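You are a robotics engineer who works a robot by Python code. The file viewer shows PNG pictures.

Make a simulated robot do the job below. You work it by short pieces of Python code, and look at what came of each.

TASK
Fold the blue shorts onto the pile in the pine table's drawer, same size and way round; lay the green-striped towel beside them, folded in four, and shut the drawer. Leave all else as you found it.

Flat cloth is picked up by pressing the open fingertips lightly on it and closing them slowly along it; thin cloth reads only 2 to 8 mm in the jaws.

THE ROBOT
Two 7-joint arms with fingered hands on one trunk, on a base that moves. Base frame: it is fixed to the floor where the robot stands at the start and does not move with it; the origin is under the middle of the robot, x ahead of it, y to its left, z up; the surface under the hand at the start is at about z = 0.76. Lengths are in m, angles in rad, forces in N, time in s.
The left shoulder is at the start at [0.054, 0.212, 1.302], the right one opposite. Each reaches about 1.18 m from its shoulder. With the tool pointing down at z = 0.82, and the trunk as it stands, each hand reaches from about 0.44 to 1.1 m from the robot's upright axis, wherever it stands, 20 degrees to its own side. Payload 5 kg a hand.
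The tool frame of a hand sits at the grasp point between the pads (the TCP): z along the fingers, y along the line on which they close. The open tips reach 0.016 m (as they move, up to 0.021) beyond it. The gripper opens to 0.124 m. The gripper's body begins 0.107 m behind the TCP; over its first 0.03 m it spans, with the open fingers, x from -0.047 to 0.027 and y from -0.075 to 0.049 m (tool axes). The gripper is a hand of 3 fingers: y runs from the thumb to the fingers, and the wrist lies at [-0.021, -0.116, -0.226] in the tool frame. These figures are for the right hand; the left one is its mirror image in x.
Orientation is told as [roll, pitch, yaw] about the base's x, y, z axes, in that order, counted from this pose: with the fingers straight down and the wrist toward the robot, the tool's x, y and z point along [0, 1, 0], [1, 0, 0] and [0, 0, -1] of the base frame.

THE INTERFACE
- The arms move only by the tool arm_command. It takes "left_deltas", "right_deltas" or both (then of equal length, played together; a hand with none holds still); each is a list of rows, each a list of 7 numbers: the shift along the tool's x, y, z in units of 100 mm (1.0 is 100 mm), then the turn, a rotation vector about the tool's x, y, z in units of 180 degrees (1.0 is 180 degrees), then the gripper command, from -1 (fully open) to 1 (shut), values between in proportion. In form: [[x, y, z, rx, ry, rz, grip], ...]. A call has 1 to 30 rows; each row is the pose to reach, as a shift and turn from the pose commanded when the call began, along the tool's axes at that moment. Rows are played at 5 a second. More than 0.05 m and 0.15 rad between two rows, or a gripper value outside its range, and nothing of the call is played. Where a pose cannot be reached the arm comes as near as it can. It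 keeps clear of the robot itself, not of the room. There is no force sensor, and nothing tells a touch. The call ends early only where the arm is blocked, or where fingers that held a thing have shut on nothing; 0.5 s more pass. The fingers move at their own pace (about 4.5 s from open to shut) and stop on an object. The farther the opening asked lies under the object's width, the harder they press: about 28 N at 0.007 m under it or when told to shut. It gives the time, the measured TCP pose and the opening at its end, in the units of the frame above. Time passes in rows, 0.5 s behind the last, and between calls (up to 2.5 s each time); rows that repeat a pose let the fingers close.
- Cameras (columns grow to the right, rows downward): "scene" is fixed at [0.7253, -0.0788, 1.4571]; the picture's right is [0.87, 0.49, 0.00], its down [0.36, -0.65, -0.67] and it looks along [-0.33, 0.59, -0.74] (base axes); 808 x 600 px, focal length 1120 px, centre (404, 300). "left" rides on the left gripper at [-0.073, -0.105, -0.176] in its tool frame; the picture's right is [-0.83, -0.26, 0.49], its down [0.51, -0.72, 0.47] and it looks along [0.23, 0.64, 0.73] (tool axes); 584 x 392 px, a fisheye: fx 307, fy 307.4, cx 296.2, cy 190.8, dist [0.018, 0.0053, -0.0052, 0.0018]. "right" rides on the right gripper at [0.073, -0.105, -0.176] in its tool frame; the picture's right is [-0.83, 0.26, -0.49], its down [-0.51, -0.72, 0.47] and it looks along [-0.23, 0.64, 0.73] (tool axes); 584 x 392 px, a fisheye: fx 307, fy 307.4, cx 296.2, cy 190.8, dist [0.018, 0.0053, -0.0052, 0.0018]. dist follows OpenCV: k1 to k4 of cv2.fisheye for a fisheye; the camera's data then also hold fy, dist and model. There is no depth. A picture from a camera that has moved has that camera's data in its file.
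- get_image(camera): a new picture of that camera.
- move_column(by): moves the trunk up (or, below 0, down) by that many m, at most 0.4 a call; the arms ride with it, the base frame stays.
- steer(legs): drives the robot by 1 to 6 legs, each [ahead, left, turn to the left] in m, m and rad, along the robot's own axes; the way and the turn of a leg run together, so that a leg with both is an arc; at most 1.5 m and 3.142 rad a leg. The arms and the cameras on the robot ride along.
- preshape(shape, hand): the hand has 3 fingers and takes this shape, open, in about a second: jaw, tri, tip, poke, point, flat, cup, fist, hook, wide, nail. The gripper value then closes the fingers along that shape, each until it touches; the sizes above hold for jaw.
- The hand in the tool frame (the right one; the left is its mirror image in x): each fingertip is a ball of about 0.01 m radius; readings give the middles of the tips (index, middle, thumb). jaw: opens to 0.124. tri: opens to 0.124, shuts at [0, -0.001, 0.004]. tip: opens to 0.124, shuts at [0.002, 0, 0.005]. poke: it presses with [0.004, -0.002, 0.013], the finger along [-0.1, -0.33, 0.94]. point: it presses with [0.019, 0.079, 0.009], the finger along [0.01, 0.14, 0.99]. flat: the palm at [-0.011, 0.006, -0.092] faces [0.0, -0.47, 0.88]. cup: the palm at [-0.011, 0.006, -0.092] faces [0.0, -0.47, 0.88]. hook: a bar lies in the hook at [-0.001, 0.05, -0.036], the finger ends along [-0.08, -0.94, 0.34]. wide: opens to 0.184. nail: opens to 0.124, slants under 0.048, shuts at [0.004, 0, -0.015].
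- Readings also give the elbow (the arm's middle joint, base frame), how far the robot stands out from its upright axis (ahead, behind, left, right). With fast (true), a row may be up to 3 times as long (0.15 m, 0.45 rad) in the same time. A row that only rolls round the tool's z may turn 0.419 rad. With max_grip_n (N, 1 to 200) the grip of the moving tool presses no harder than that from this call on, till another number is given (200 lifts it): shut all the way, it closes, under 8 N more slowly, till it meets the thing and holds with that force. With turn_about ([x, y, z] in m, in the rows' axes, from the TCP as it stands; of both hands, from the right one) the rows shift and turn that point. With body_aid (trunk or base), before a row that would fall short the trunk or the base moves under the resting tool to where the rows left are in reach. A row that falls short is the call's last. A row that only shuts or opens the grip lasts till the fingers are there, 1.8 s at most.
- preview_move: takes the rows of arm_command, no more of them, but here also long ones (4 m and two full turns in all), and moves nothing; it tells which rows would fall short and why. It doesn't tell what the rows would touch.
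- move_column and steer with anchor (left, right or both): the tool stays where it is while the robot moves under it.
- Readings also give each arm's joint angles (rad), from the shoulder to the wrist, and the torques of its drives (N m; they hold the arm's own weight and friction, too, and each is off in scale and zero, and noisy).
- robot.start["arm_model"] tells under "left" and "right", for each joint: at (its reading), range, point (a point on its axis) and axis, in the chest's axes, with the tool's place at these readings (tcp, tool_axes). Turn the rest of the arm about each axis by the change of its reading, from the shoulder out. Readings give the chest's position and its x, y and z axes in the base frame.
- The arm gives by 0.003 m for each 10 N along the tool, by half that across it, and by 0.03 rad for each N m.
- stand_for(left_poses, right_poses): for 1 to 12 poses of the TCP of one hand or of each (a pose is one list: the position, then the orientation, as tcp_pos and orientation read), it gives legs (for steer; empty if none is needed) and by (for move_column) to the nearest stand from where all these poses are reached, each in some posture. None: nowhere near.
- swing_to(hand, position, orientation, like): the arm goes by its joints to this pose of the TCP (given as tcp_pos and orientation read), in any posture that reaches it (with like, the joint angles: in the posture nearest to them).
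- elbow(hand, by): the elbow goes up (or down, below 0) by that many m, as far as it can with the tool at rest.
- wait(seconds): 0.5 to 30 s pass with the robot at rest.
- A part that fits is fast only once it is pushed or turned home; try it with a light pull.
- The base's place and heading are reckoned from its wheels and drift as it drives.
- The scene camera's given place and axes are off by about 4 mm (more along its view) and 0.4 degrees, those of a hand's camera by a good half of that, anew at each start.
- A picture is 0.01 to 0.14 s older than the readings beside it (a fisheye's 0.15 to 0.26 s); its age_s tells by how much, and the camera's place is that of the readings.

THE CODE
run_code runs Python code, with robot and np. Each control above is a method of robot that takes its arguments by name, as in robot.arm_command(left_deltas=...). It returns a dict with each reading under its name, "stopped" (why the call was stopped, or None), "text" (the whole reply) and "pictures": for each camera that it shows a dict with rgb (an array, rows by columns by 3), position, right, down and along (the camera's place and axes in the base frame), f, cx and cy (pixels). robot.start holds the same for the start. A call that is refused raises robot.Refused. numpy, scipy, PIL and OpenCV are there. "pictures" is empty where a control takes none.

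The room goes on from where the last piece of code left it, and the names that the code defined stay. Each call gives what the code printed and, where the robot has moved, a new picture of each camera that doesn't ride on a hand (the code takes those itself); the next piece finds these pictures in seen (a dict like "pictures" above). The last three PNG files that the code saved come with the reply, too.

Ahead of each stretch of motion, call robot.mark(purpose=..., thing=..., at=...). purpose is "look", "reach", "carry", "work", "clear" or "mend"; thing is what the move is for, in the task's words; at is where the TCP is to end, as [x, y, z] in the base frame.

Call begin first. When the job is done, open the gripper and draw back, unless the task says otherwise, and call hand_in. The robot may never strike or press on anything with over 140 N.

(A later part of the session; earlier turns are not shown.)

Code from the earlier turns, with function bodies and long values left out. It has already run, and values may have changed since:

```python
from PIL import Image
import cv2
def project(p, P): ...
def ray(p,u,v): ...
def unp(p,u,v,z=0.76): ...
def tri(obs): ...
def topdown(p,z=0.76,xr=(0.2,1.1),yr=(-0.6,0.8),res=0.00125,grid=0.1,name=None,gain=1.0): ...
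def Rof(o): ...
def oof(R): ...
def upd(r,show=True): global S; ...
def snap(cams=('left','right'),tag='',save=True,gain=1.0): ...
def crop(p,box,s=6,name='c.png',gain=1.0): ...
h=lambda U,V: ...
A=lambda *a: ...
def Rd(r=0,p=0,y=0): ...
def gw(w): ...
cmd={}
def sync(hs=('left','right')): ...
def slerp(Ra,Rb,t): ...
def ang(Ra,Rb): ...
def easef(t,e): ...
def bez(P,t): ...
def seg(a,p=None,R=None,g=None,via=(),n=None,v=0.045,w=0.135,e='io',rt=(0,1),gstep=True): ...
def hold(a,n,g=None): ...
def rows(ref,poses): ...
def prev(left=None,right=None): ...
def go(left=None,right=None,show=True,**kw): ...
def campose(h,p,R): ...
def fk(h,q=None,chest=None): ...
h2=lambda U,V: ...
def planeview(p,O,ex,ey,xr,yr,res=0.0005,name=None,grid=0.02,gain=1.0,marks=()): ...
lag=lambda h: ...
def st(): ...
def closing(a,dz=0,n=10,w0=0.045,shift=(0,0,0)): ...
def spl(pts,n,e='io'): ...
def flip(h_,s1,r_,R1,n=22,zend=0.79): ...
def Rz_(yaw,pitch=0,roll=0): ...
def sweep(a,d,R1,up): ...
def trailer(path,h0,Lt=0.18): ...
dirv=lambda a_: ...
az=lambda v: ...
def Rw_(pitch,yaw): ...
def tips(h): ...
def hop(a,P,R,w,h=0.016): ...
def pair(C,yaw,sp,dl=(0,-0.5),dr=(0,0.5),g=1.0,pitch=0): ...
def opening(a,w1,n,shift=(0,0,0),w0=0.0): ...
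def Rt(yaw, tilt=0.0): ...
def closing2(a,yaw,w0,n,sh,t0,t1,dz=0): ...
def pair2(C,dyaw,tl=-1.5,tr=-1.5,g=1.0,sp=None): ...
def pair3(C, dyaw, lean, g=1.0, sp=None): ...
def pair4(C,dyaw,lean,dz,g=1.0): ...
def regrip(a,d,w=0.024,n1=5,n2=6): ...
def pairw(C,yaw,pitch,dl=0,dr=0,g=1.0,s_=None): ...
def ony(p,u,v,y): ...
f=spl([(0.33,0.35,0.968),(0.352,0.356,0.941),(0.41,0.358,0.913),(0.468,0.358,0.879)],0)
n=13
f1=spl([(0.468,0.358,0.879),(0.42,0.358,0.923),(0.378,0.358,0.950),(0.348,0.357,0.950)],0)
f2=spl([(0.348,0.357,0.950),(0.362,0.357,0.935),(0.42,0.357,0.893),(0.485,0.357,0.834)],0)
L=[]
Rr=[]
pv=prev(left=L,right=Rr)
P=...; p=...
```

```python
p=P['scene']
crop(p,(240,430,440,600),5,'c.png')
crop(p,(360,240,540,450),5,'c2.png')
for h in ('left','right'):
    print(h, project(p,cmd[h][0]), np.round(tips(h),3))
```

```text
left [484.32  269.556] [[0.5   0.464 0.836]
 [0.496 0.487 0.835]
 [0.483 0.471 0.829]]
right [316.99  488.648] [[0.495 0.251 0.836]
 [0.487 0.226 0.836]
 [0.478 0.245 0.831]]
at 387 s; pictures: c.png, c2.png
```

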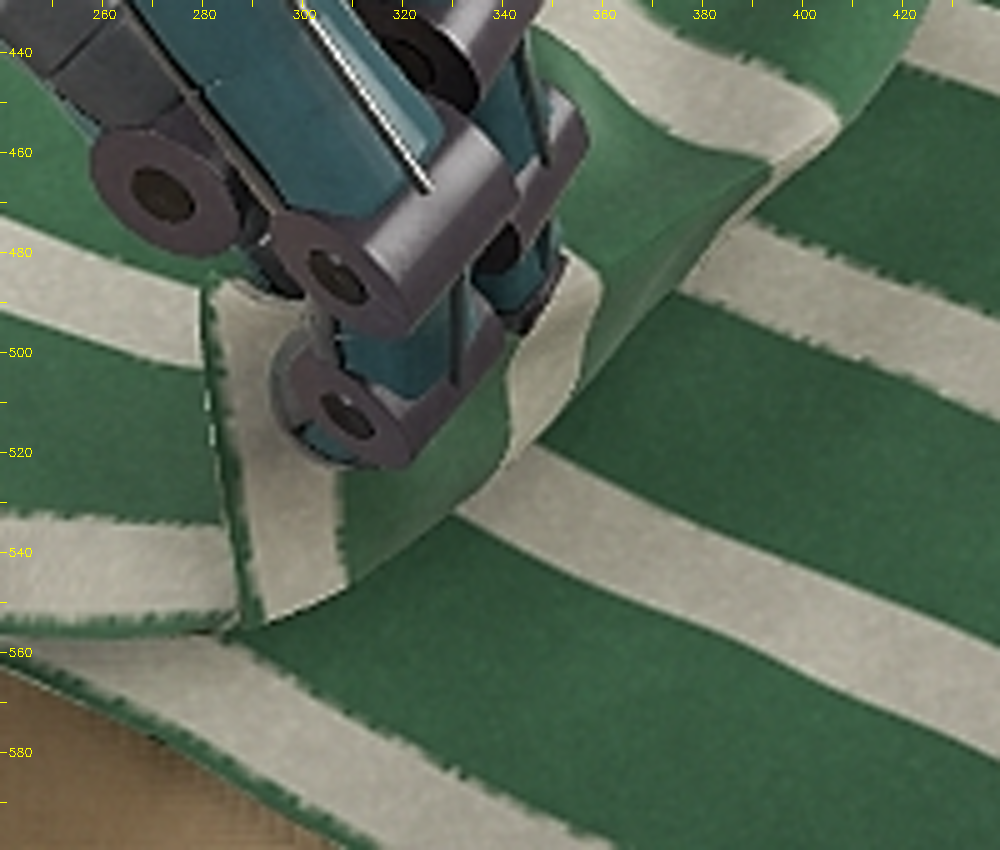

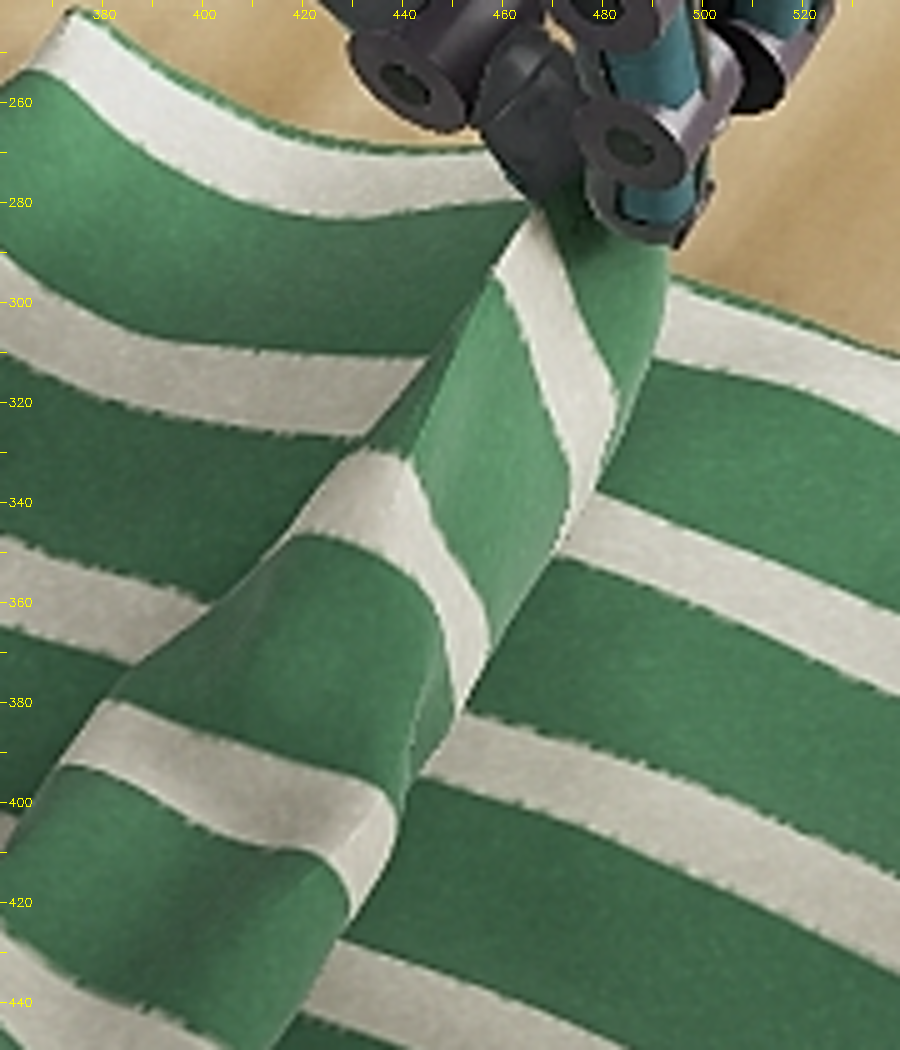

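```python
f1=spl([(0.485,0.357,0.834),(0.503,0.357,0.822),(0.516,0.357,0.812)],0)
f2=spl([(0.516,0.357,0.812),(0.510,0.357,0.802),(0.497,0.357,0.792),(0.484,0.357,0.787)],0)
L=[];Rr=[]
for i in range(1,6):
    l,r=pairw(f1(easef(i/5,'io')),-1.8,-30); L.append(l); Rr.append(r)
for i in range(1,9):
    l,r=pairw(f2(easef(i/8,'io')),-1.8,-30); L.append((l[0]+A(0.003,0,0.002)*i/8,l[1],l[2])); Rr.append(r)
pv=prev(left=L,right=Rr)
if 'every row' in pv['text']:
    robot.mark(purpose='work',thing='green-striped towel',at=[0.484,0.357,0.787])
    go(left=L,right=Rr); st()
    P=snap(['scene','left','right'],'c3',True)
    p=P['scene']; topdown(p,0.764,(0.28,0.68),(0.12,0.60),0.0005,0.05,'td.png')
```

```text
every row is in reach
left fingertips at the last pose, as now bent (base frame): [[0.503, 0.464, 0.792], [0.497, 0.487, 0.791], [0.486, 0.471, 0.785]]
right fingertips at the last pose, as now bent (base frame): [[0.494, 0.252, 0.79], [0.486, 0.226, 0.789], [0.476, 0.245, 0.783]]
t 389.7 stopped: None
  left [0.4906, 0.4721, 0.7889] [0.016, -0.527, -0.04] w 0.0032 elb [0.0199, 0.8532, 0.991]
  right [0.4802, 0.2418, 0.7869] [0.016, -0.526, -0.033] w 0.0018 elb [0.0122, -0.1011, 1.082]
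  base [-0.3316, 0.4254, 0.004] chest [-0.2939, 0.4257, 1.3096] trunk [-0.49, 0.073] out [0.86, 0.26, 0.52, 0.61]
left lag mm [-0.  -0.  -0.1] rot [-0.002 -0.004 -0.005] w 0.0032 [[-0.0074, 0.0118, 0.0044], [0.0156, 0.0067, 0.0024], [-0.001, -0.0064, 0.0016]] [39.2, 2.77, 16.63, 9.59, -1.57, 0.51, 0.24]
right lag mm [-0.2 -0.1 -0.1] rot [-0.002 -0.003  0.002] w 0.0018 [[0.0095, 0.0122, 0.0054], [-0.0159, 0.0058, 0.0017], [0.0033, -0.0053, 0.0016]] [34.23, 7.24, 15.62, 9.74, -1.5, -0.39, 0.07]
at 390 s; pictures: scene, leftc3.png, rightc3.png, td.png
```

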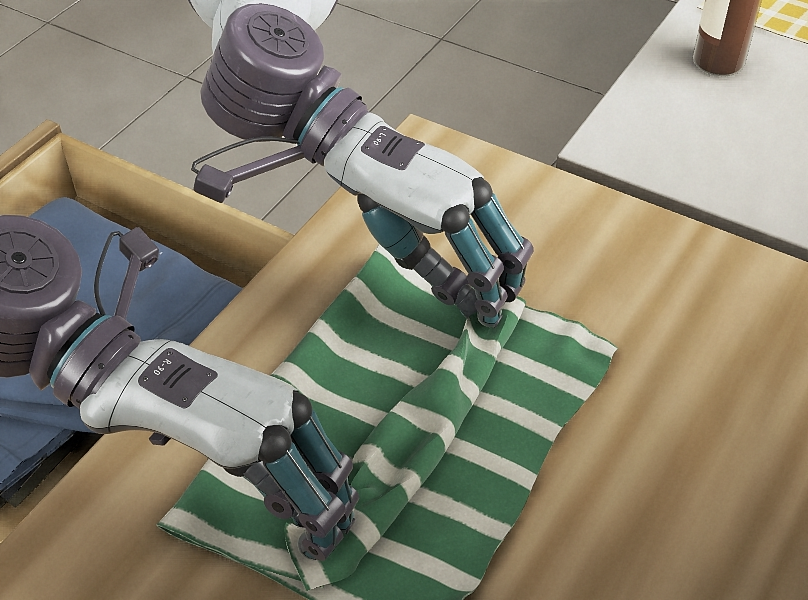

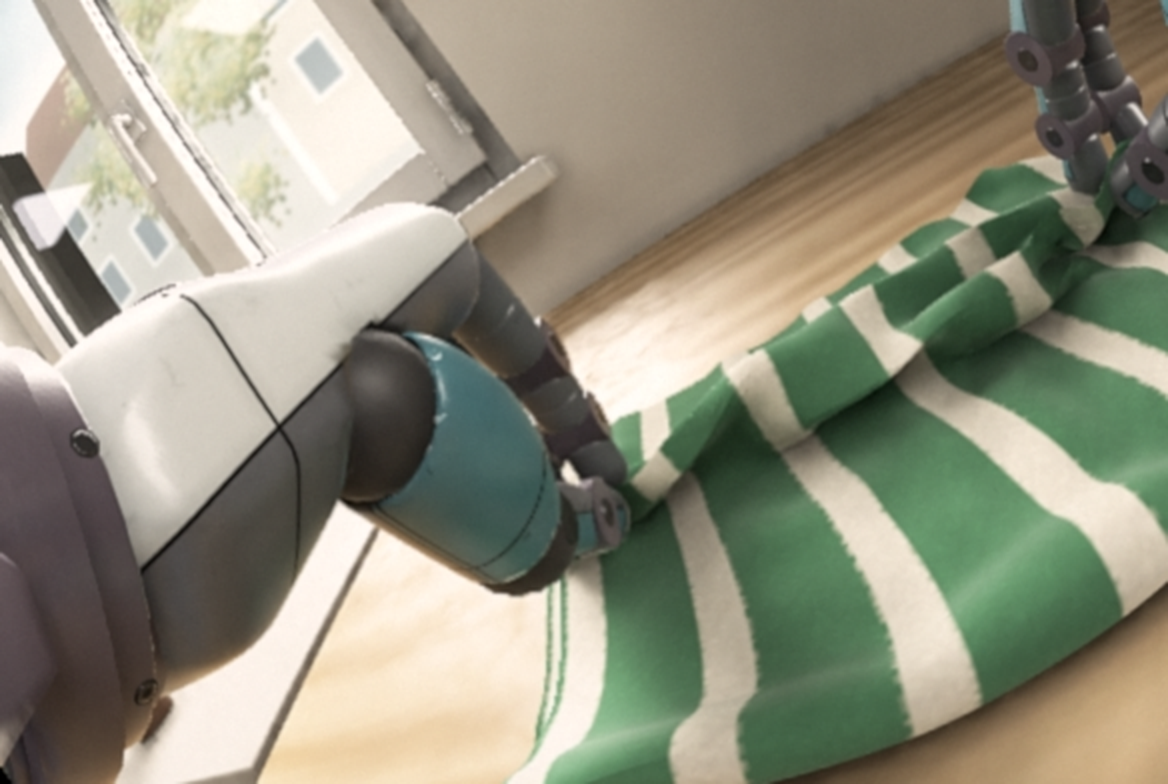

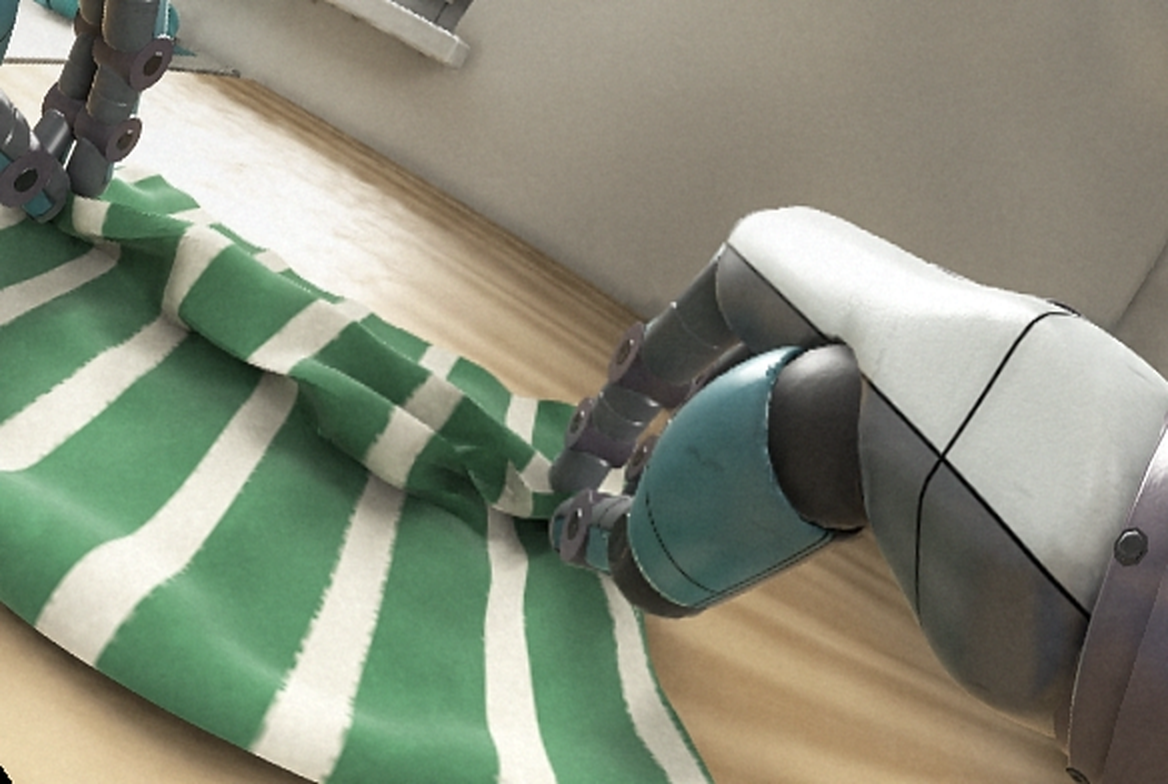

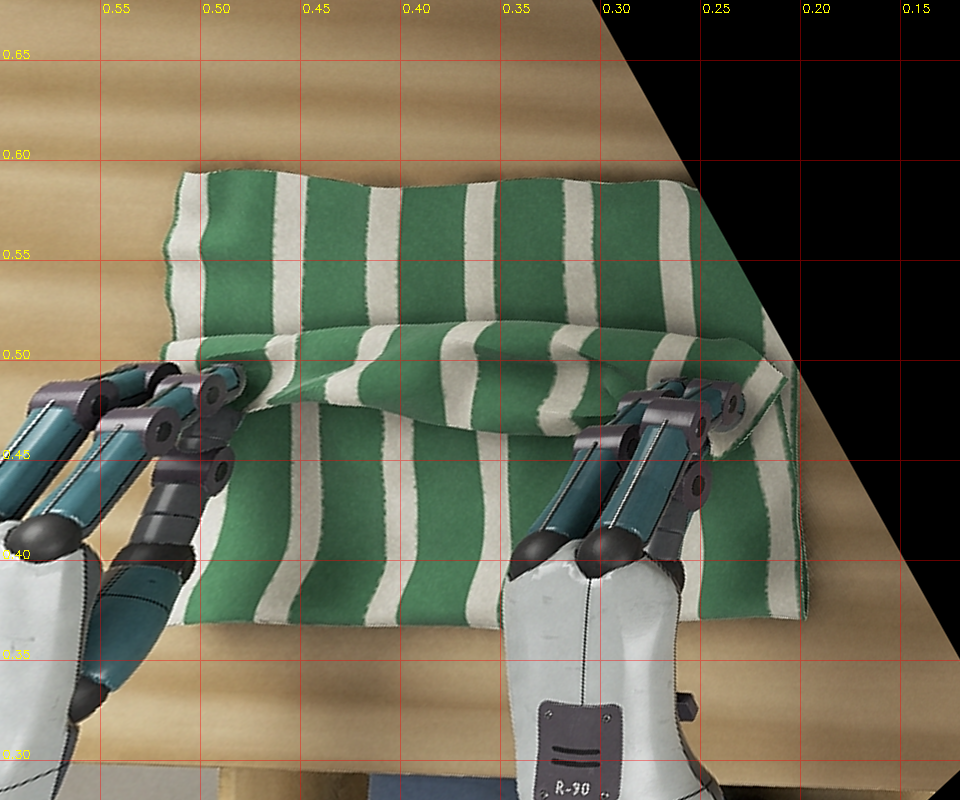

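```python
p=P['scene']
crop(p,(260,430,460,600),5,'c.png',1.2)
crop(p,(380,270,560,480),5,'c2.png',1.2)
```

```text
at 390 s; pictures: c.png, c2.png
```

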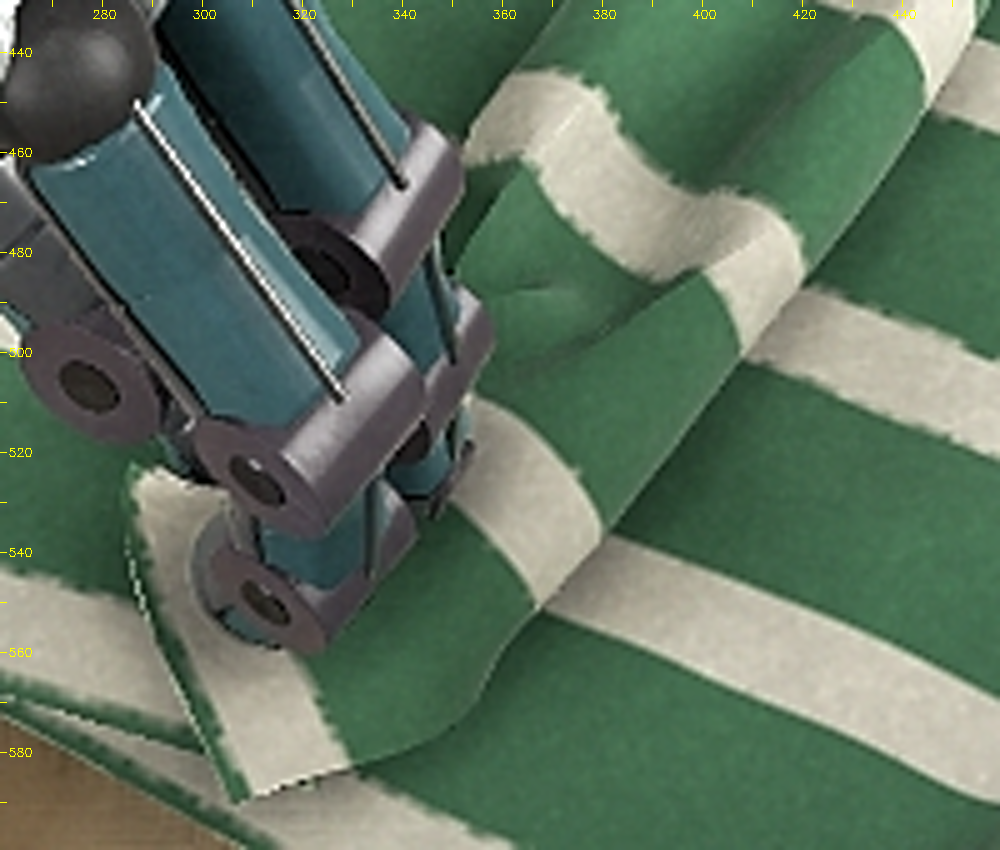

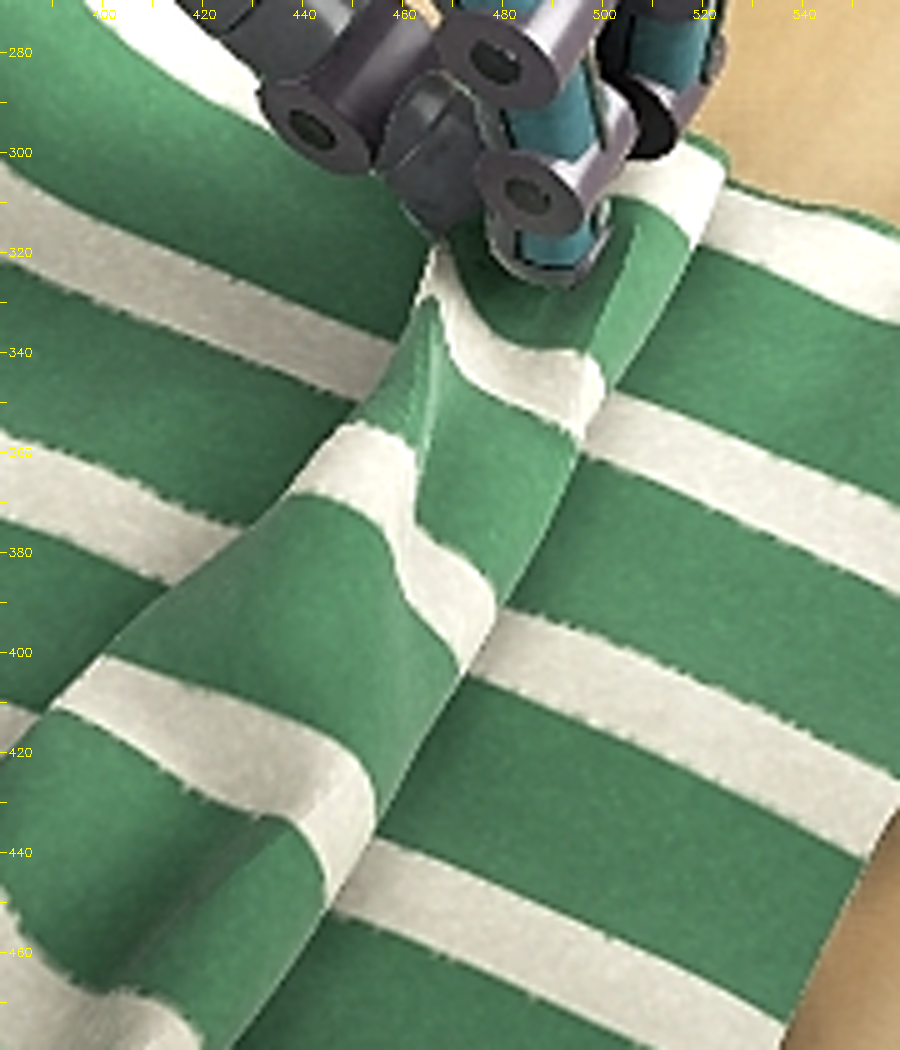

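```python
L=seg(cmd['left'],cmd['left'][0]+A(-0.02,0,-0.005),n=5)
Rr=seg(cmd['right'],cmd['right'][0]+A(-0.016,0,-0.005),n=5)
robot.mark(purpose='work',thing='green-striped towel',at=[0.467,0.357,0.783])
go(left=L,right=Rr); st()
P=snap(['scene','left','right'],'c4',True)
p=P['scene']; crop(p,(240,260,580,600),3,'c.png',1.2)
```

```text
t 391.1 stopped: None
  left [0.4704, 0.4718, 0.7838] [0.016, -0.527, -0.04] w 0.0032 elb [0.0079, 0.8581, 0.984]
  right [0.465, 0.2417, 0.7824] [0.016, -0.526, -0.033] w 0.0018 elb [0.0049, -0.1072, 1.0819]
  base [-0.3316, 0.4254, 0.004] chest [-0.2939, 0.4257, 1.3099] trunk [-0.49, 0.073] out [0.84, 0.26, 0.52, 0.62]
left lag mm [-0.2 -0.3 -0.2] rot [-0.002 -0.004 -0.005] w 0.0032 [[-0.0074, 0.0118, 0.0044], [0.0156, 0.0067, 0.0024], [-0.001, -0.0064, 0.0016]] [37.12, 4.21, 16.02, 9.74, -1.36, 0.44, 0.37]
right lag mm [ 0.6 -0.2  0.4] rot [-0.002 -0.003  0.002] w 0.0018 [[0.0095, 0.0122, 0.0054], [-0.0159, 0.0058, 0.0017], [0.0033, -0.0053, 0.0016]] [34.03, 7.74, 15.0, 10.28, -1.44, -0.23, -0.02]
at 391 s; pictures: scene, leftc4.png, rightc4.png, c.png
```

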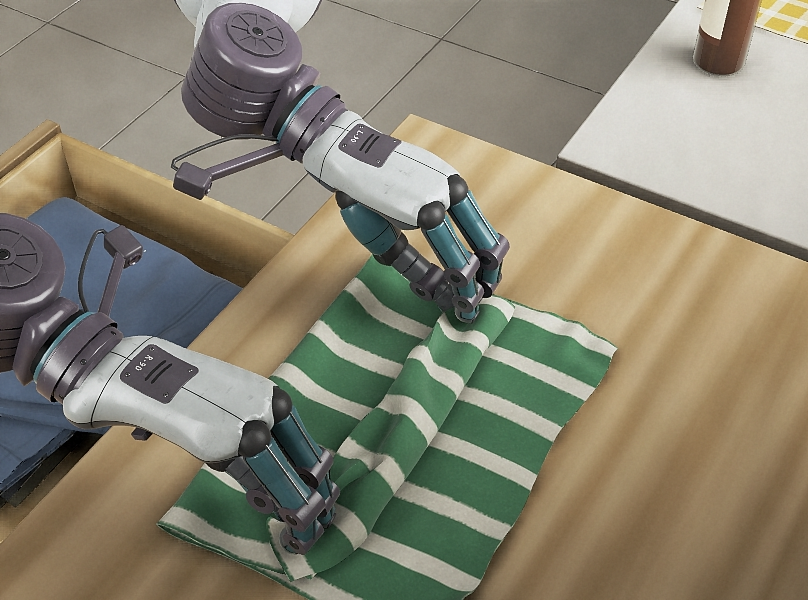

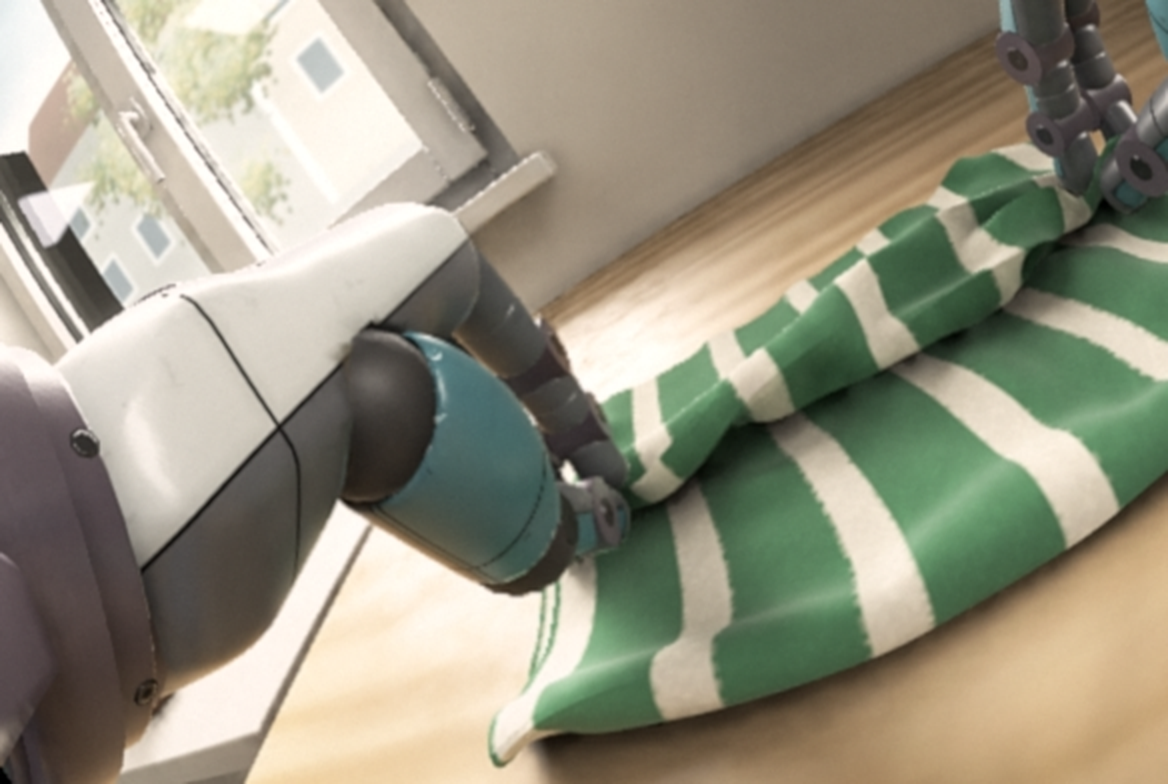

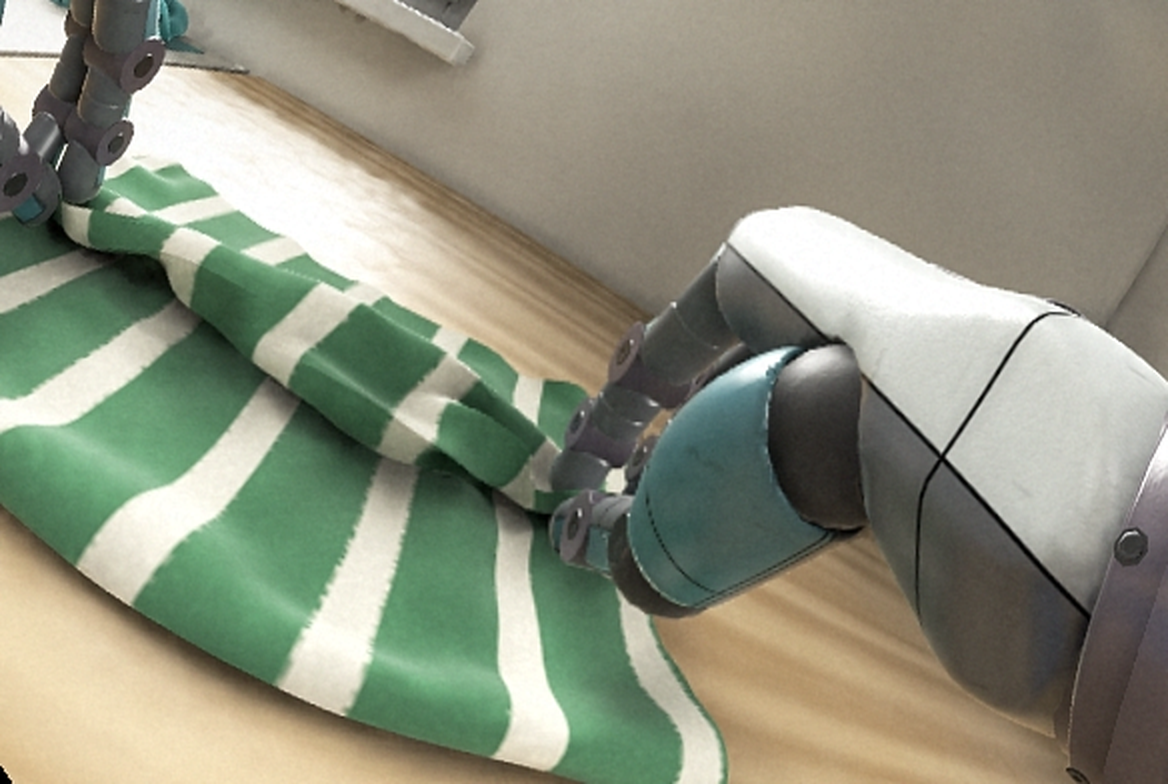

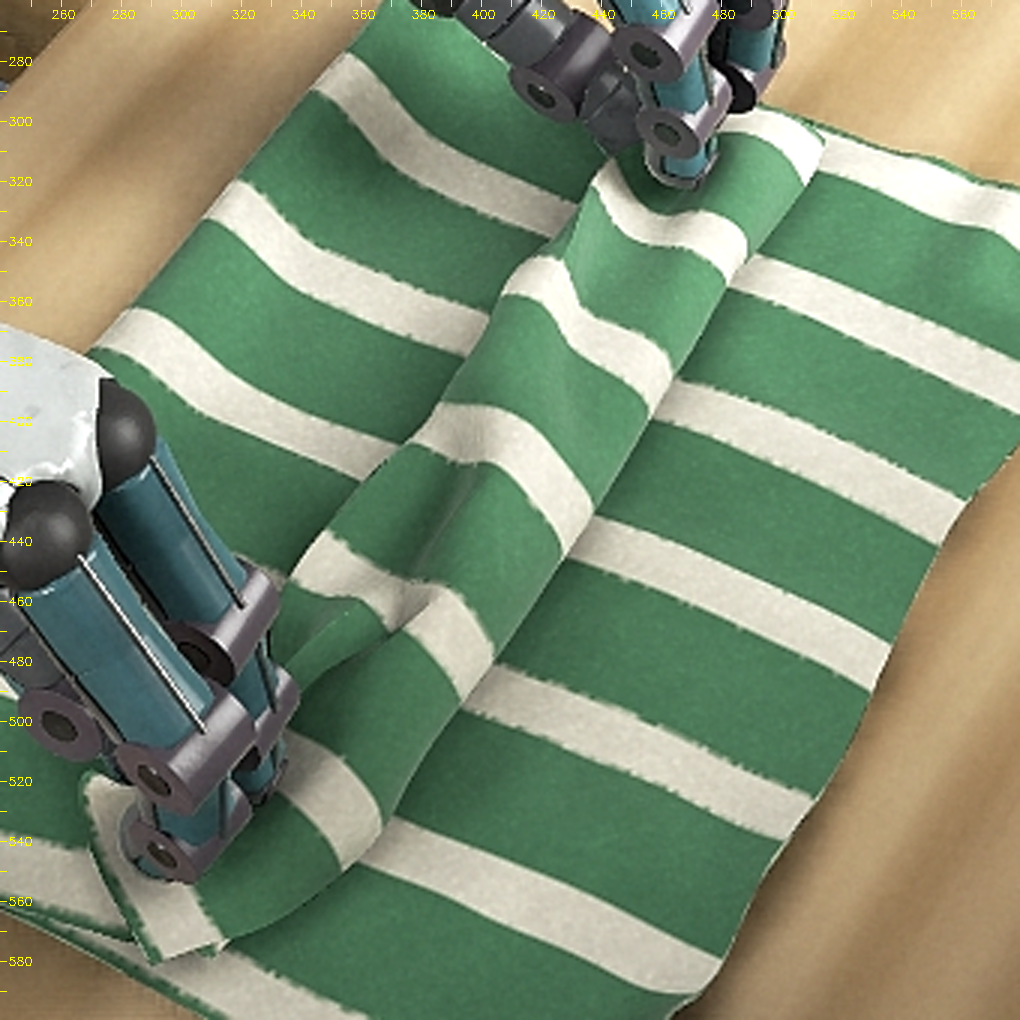

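```python
L=seg(cmd['left'],cmd['left'][0]+A(0.05,-0.001,-0.001),n=7)
Rr=seg(cmd['right'],cmd['right'][0]+A(0.05,-0.001,-0.001),n=7)
robot.mark(purpose='work',thing='green-striped towel',at=[0.517,0.356,0.782])
go(left=L,right=Rr); st()
P=snap(['scene','left','right'],'c5',True)
p=P['scene']; crop(p,(280,260,620,600),3,'c.png',1.2)
```

```text
t 392.9 stopped: None
  left [0.5207, 0.4711, 0.7827] [0.018, -0.527, -0.04] w 0.0032 elb [0.032, 0.836, 0.9918]
  right [0.5148, 0.2407, 0.7811] [0.016, -0.526, -0.033] w 0.0018 elb [0.028, -0.0851, 1.082]
  base [-0.3316, 0.4254, 0.004] chest [-0.2939, 0.4256, 1.31] trunk [-0.49, 0.073] out [0.89, 0.26, 0.5, 0.6]
left lag mm [ 0.1 -0.  -0.3] rot [-0.    -0.004 -0.004] w 0.0032 [[-0.0074, 0.0118, 0.0044], [0.0156, 0.0067, 0.0024], [-0.001, -0.0064, 0.0016]] [40.19, 2.96, 15.72, 10.3, -1.39, 0.67, 0.33]
right lag mm [ 0.4 -0.2  0.1] rot [-0.002 -0.003  0.002] w 0.0018 [[0.0095, 0.0122, 0.0054], [-0.0159, 0.0058, 0.0017], [0.0033, -0.0053, 0.0016]] [35.86, 7.13, 15.38, 9.29, -1.53, -0.28, 0.13]
at 393 s; pictures: scene, leftc5.png, rightc5.png, c.png
```

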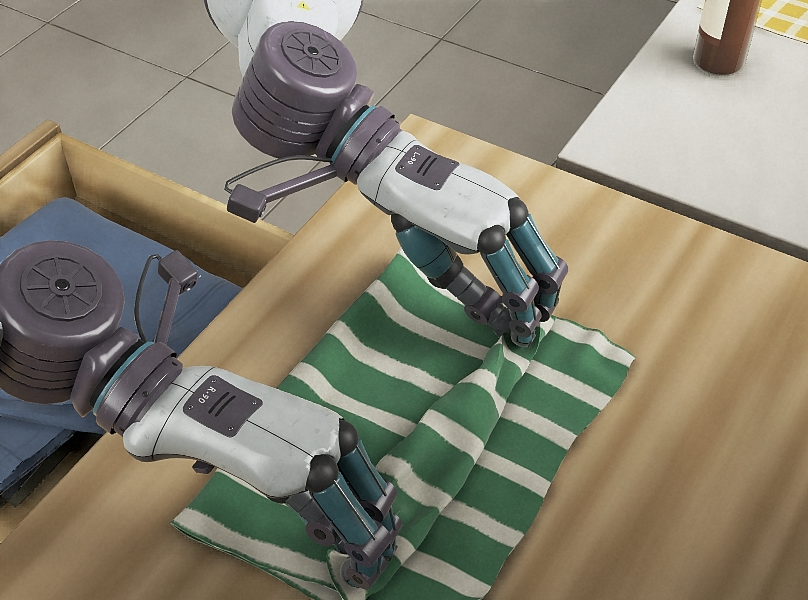

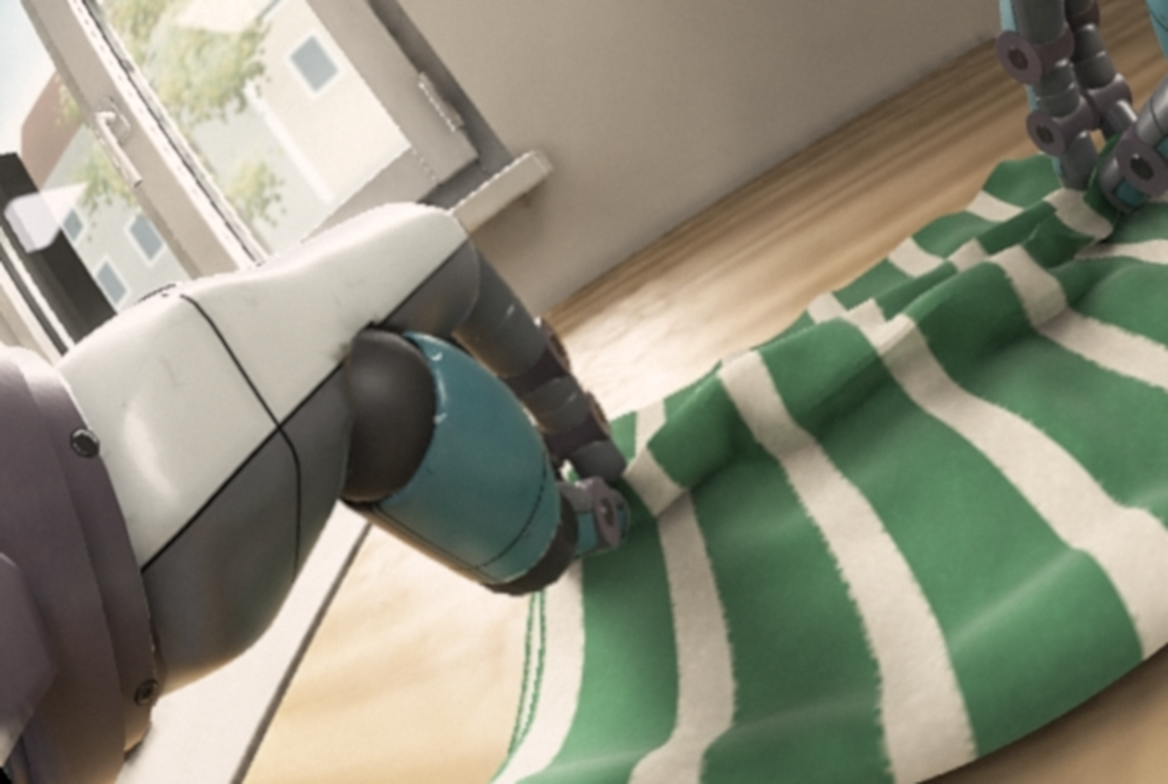

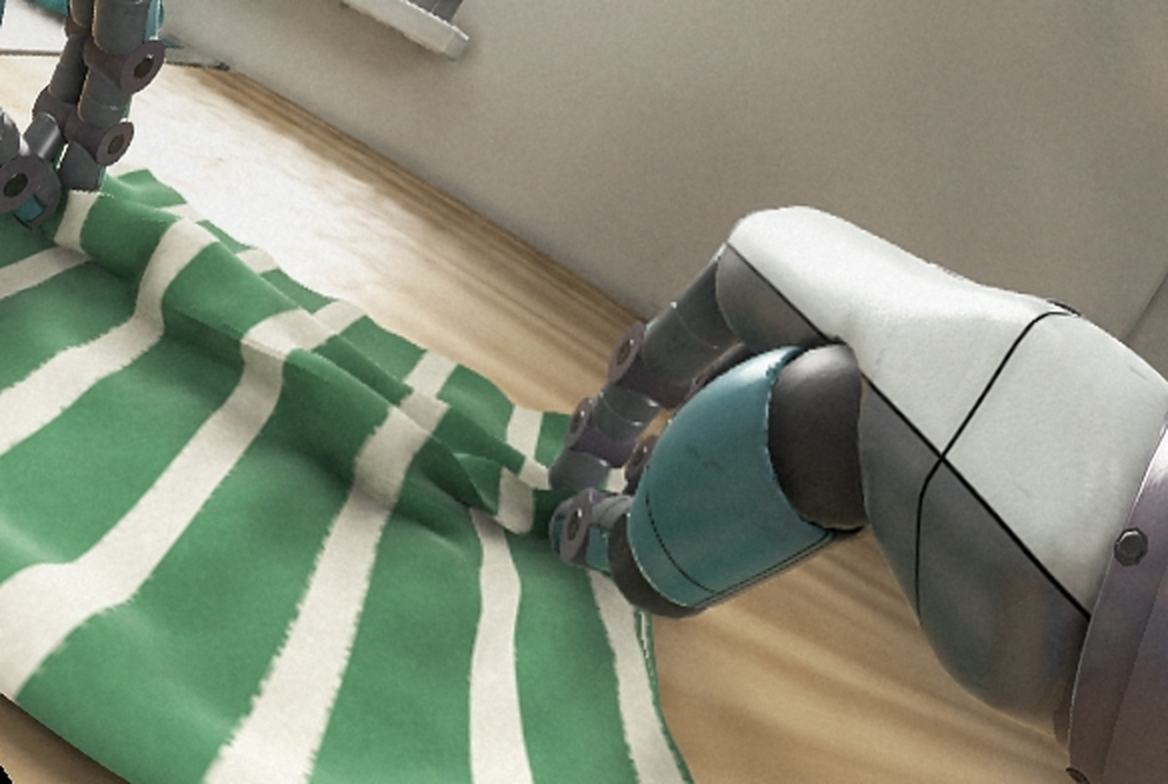

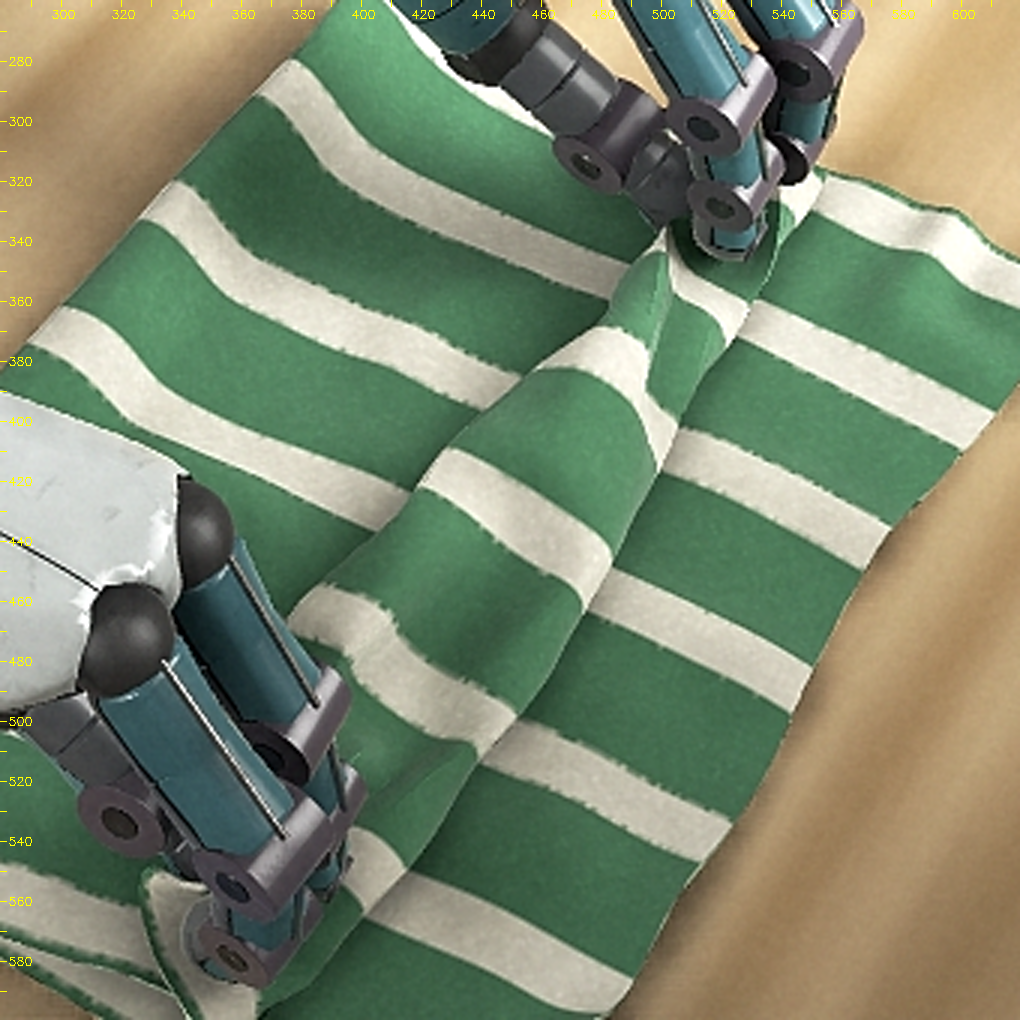

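```python
out={}
for h in ('left','right'):
    a=cmd[h]
    s1=seg(a,a[0]+A(0.036,-0.001,0.006),via=[a[0]+A(0.012,0,0.008)],n=6)
    b=s1[-1]
    ydir=b[1][:,1]
    s2=opening(b,0.03,5,shift=ydir*0.015)
    c=s2[-1]
    s3=seg(c,c[0]+A(-0.05,0,0.055),via=[c[0]+A(0,0,0.04)],g=gw(0.05),n=6,R=Rw_(-22,-1.8))
    out[h]=s1+s2+s3
pv=prev(left=out['left'],right=out['right'])
if 'every row' in pv['text']:
    robot.mark(purpose='work',thing='green-striped towel',at=[0.553,0.355,0.788])
    go(left=out['left'][:6],right=out['right'][:6],show=False)
    robot.mark(purpose='clear',thing='green-striped towel',at=[0.516,0.355,0.85])
    go(left=out['left'][6:],right=out['right'][6:]); st()
    P=snap(['scene','left','right'],'c6',True)
    p=P['scene']; topdown(p,0.766,(0.28,0.68),(0.12,0.60),0.0005,0.05,'td.png')
```

```text
every row is in reach
left fingertips at the last pose, as now bent (base frame): [[0.532, 0.462, 0.852], [0.526, 0.484, 0.852], [0.515, 0.468, 0.848]]
right fingertips at the last pose, as now bent (base frame): [[0.527, 0.249, 0.85], [0.519, 0.223, 0.85], [0.509, 0.243, 0.846]]
t 397.6 stopped: None
  left [0.5194, 0.4692, 0.8512] [0.016, -0.382, -0.033] w 0.0491 elb [0.0652, 0.8489, 1.0388]
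  right [0.5136, 0.2389, 0.8495] [0.01, -0.386, -0.031] w 0.0482 elb [0.0452, -0.1028, 1.1379]
  base [-0.3316, 0.4254, 0.004] chest [-0.2935, 0.4255, 1.3096] trunk [-0.49, 0.073] out [0.91, 0.26, 0.52, 0.61]
left lag mm [-0.2 -0.5 -0.3] rot [0.003 0.002 0.002] w 0.0491 [[-0.0091, 0.0347, 0.0047], [0.0159, 0.0344, 0.0052], [0.0, -0.0359, 0.0037]] [42.46, 1.76, 16.95, 7.55, -1.29, 0.88, 0.26]
right lag mm [ 0.2 -0.5  0. ] rot [-0.003 -0.002  0.002] w 0.0482 [[0.0091, 0.0339, 0.005], [-0.0154, 0.0347, 0.0052], [-0.0001, -0.0359, 0.0039]] [37.72, 5.28, 16.68, 7.14, -1.4, 0.13, -0.02]
at 398 s; pictures: scene, leftc6.png, rightc6.png, td.png
```

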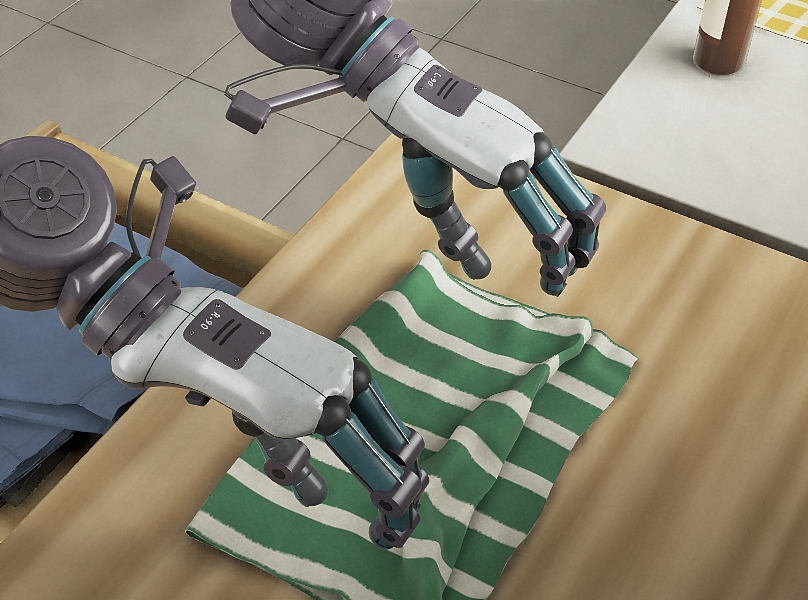

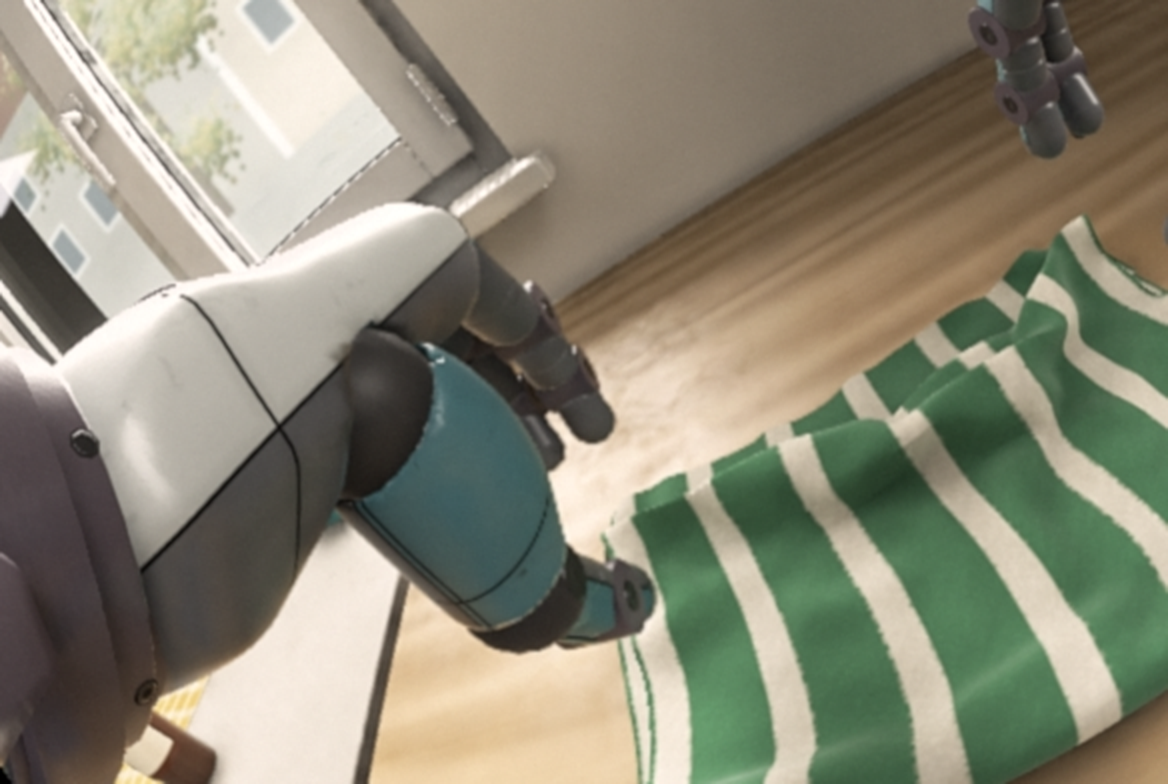

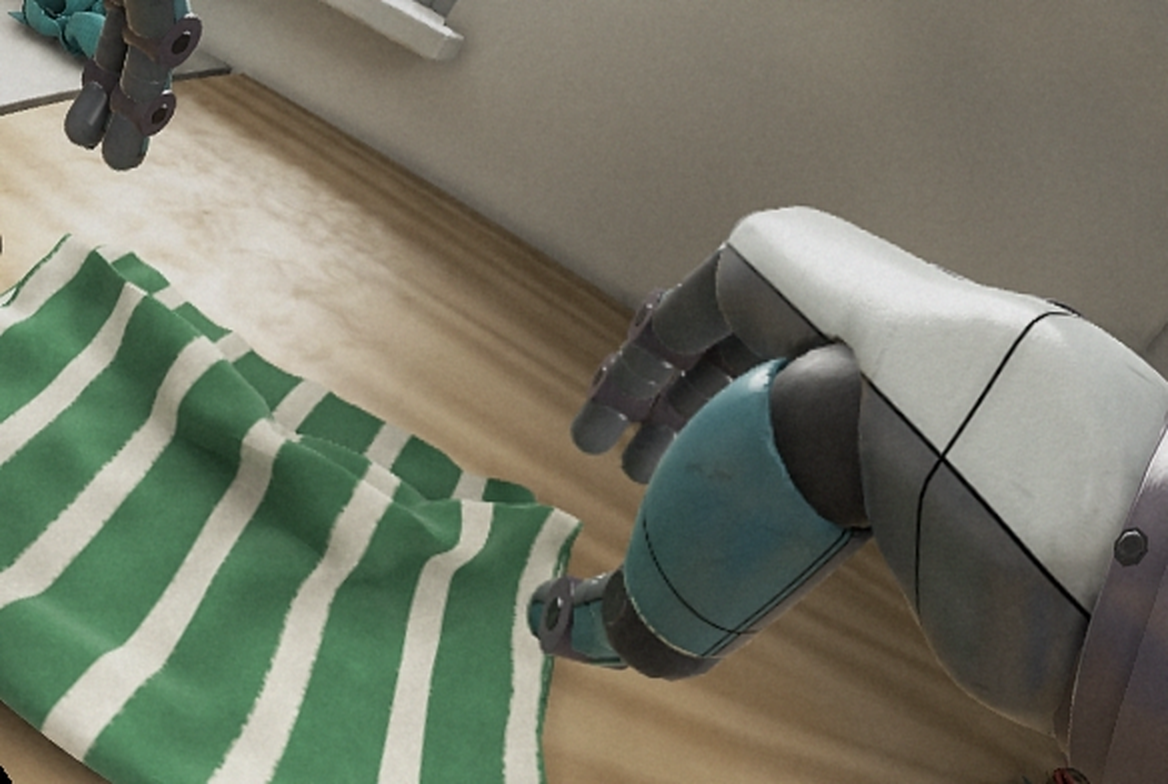

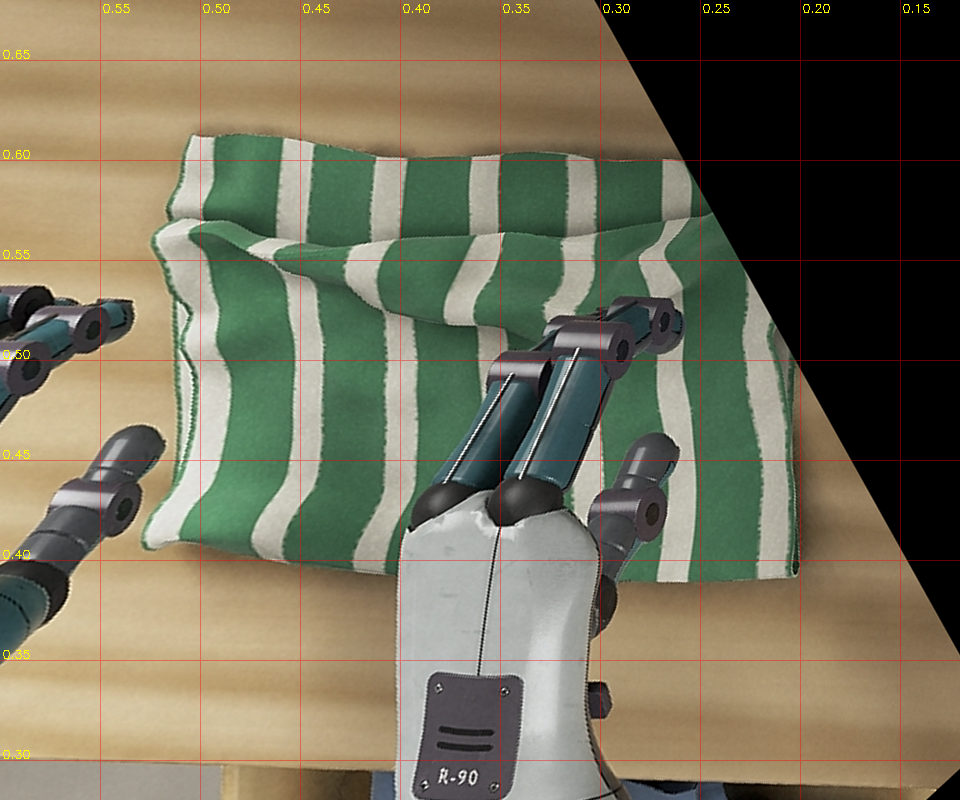

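```python
pl,pr,ps=P['left'],P['right'],P['scene']
def whiteness(p):
    im=p['rgb'].astype(np.float32)
    return im
# height profile along a stripe by photo-consistency of the two hand cameras and the scene camera
def mask(p):
    im=cv2.GaussianBlur(p['rgb'].astype(np.float32),(0,0),0.8)
    return np.clip((im[...,0]/(im[...,1]+1e-3)-0.6)/0.35,0,1).astype(np.float32)
ML,MR,MS=mask(pl),mask(pr),mask(ps)
def samp(M,p,X):
    uv=project(p,X).astype(np.float32)
    return cv2.remap(M,uv[...,0],uv[...,1],cv2.INTER_LINEAR,borderValue=np.nan,borderMode=cv2.BORDER_CONSTANT)
xs=np.arange(0.37,0.63,0.002); zs=np.arange(0.75,0.81,0.001)
ims=[]
for y0 in (0.26,0.308,0.356,0.404,0.452):
    ys=np.arange(y0-0.024,y0+0.024,0.001)
    Cst=np.zeros((len(zs),len(xs)))
    for i,z in enumerate(zs):
        X=np.stack(np.broadcast_arrays(xs[:,None],ys[None,:],z),-1)
        a=samp(ML,pl,X+A(0.004,0,0)); b=samp(MR,pr,X-A(0.002,0,0))
        Cst[i]=np.nanmean((a-b)**2,1)
    im=np.nan_to_num(np.clip(Cst/0.15,0,1),nan=1)[::-1]
    im=cv2.resize((255*(1-im)**3).astype(np.uint8),None,fx=8,fy=4,interpolation=cv2.INTER_NEAREST)
    im=cv2.cvtColor(im,cv2.COLOR_GRAY2RGB)
    for x in np.arange(0.4,0.63,0.05): cv2.line(im,(int((x-0.37)/0.002*8),0),(int((x-0.37)/0.002*8),240),(255,0,0),1)
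    for z in (0.76,0.78,0.80): cv2.line(im,(0,int((0.81-z)*4000)),(1100,int((0.81-z)*4000)),(255,0,0),1)
    cv2.putText(im,'y %.3f'%y0,(5,15),0,0.5,(255,255,0),1)
    ims.append(im)
Image.fromarray(np.vstack(ims)).save('prof.png')
crop(ps,(400,240,660,520),4,'c.png',1.15)
```

```text
code152:22: RuntimeWarning: Mean of empty slice
  Cst[i]=np.nanmean((a-b)**2,1)
at 398 s; pictures: prof.png, c.png
```

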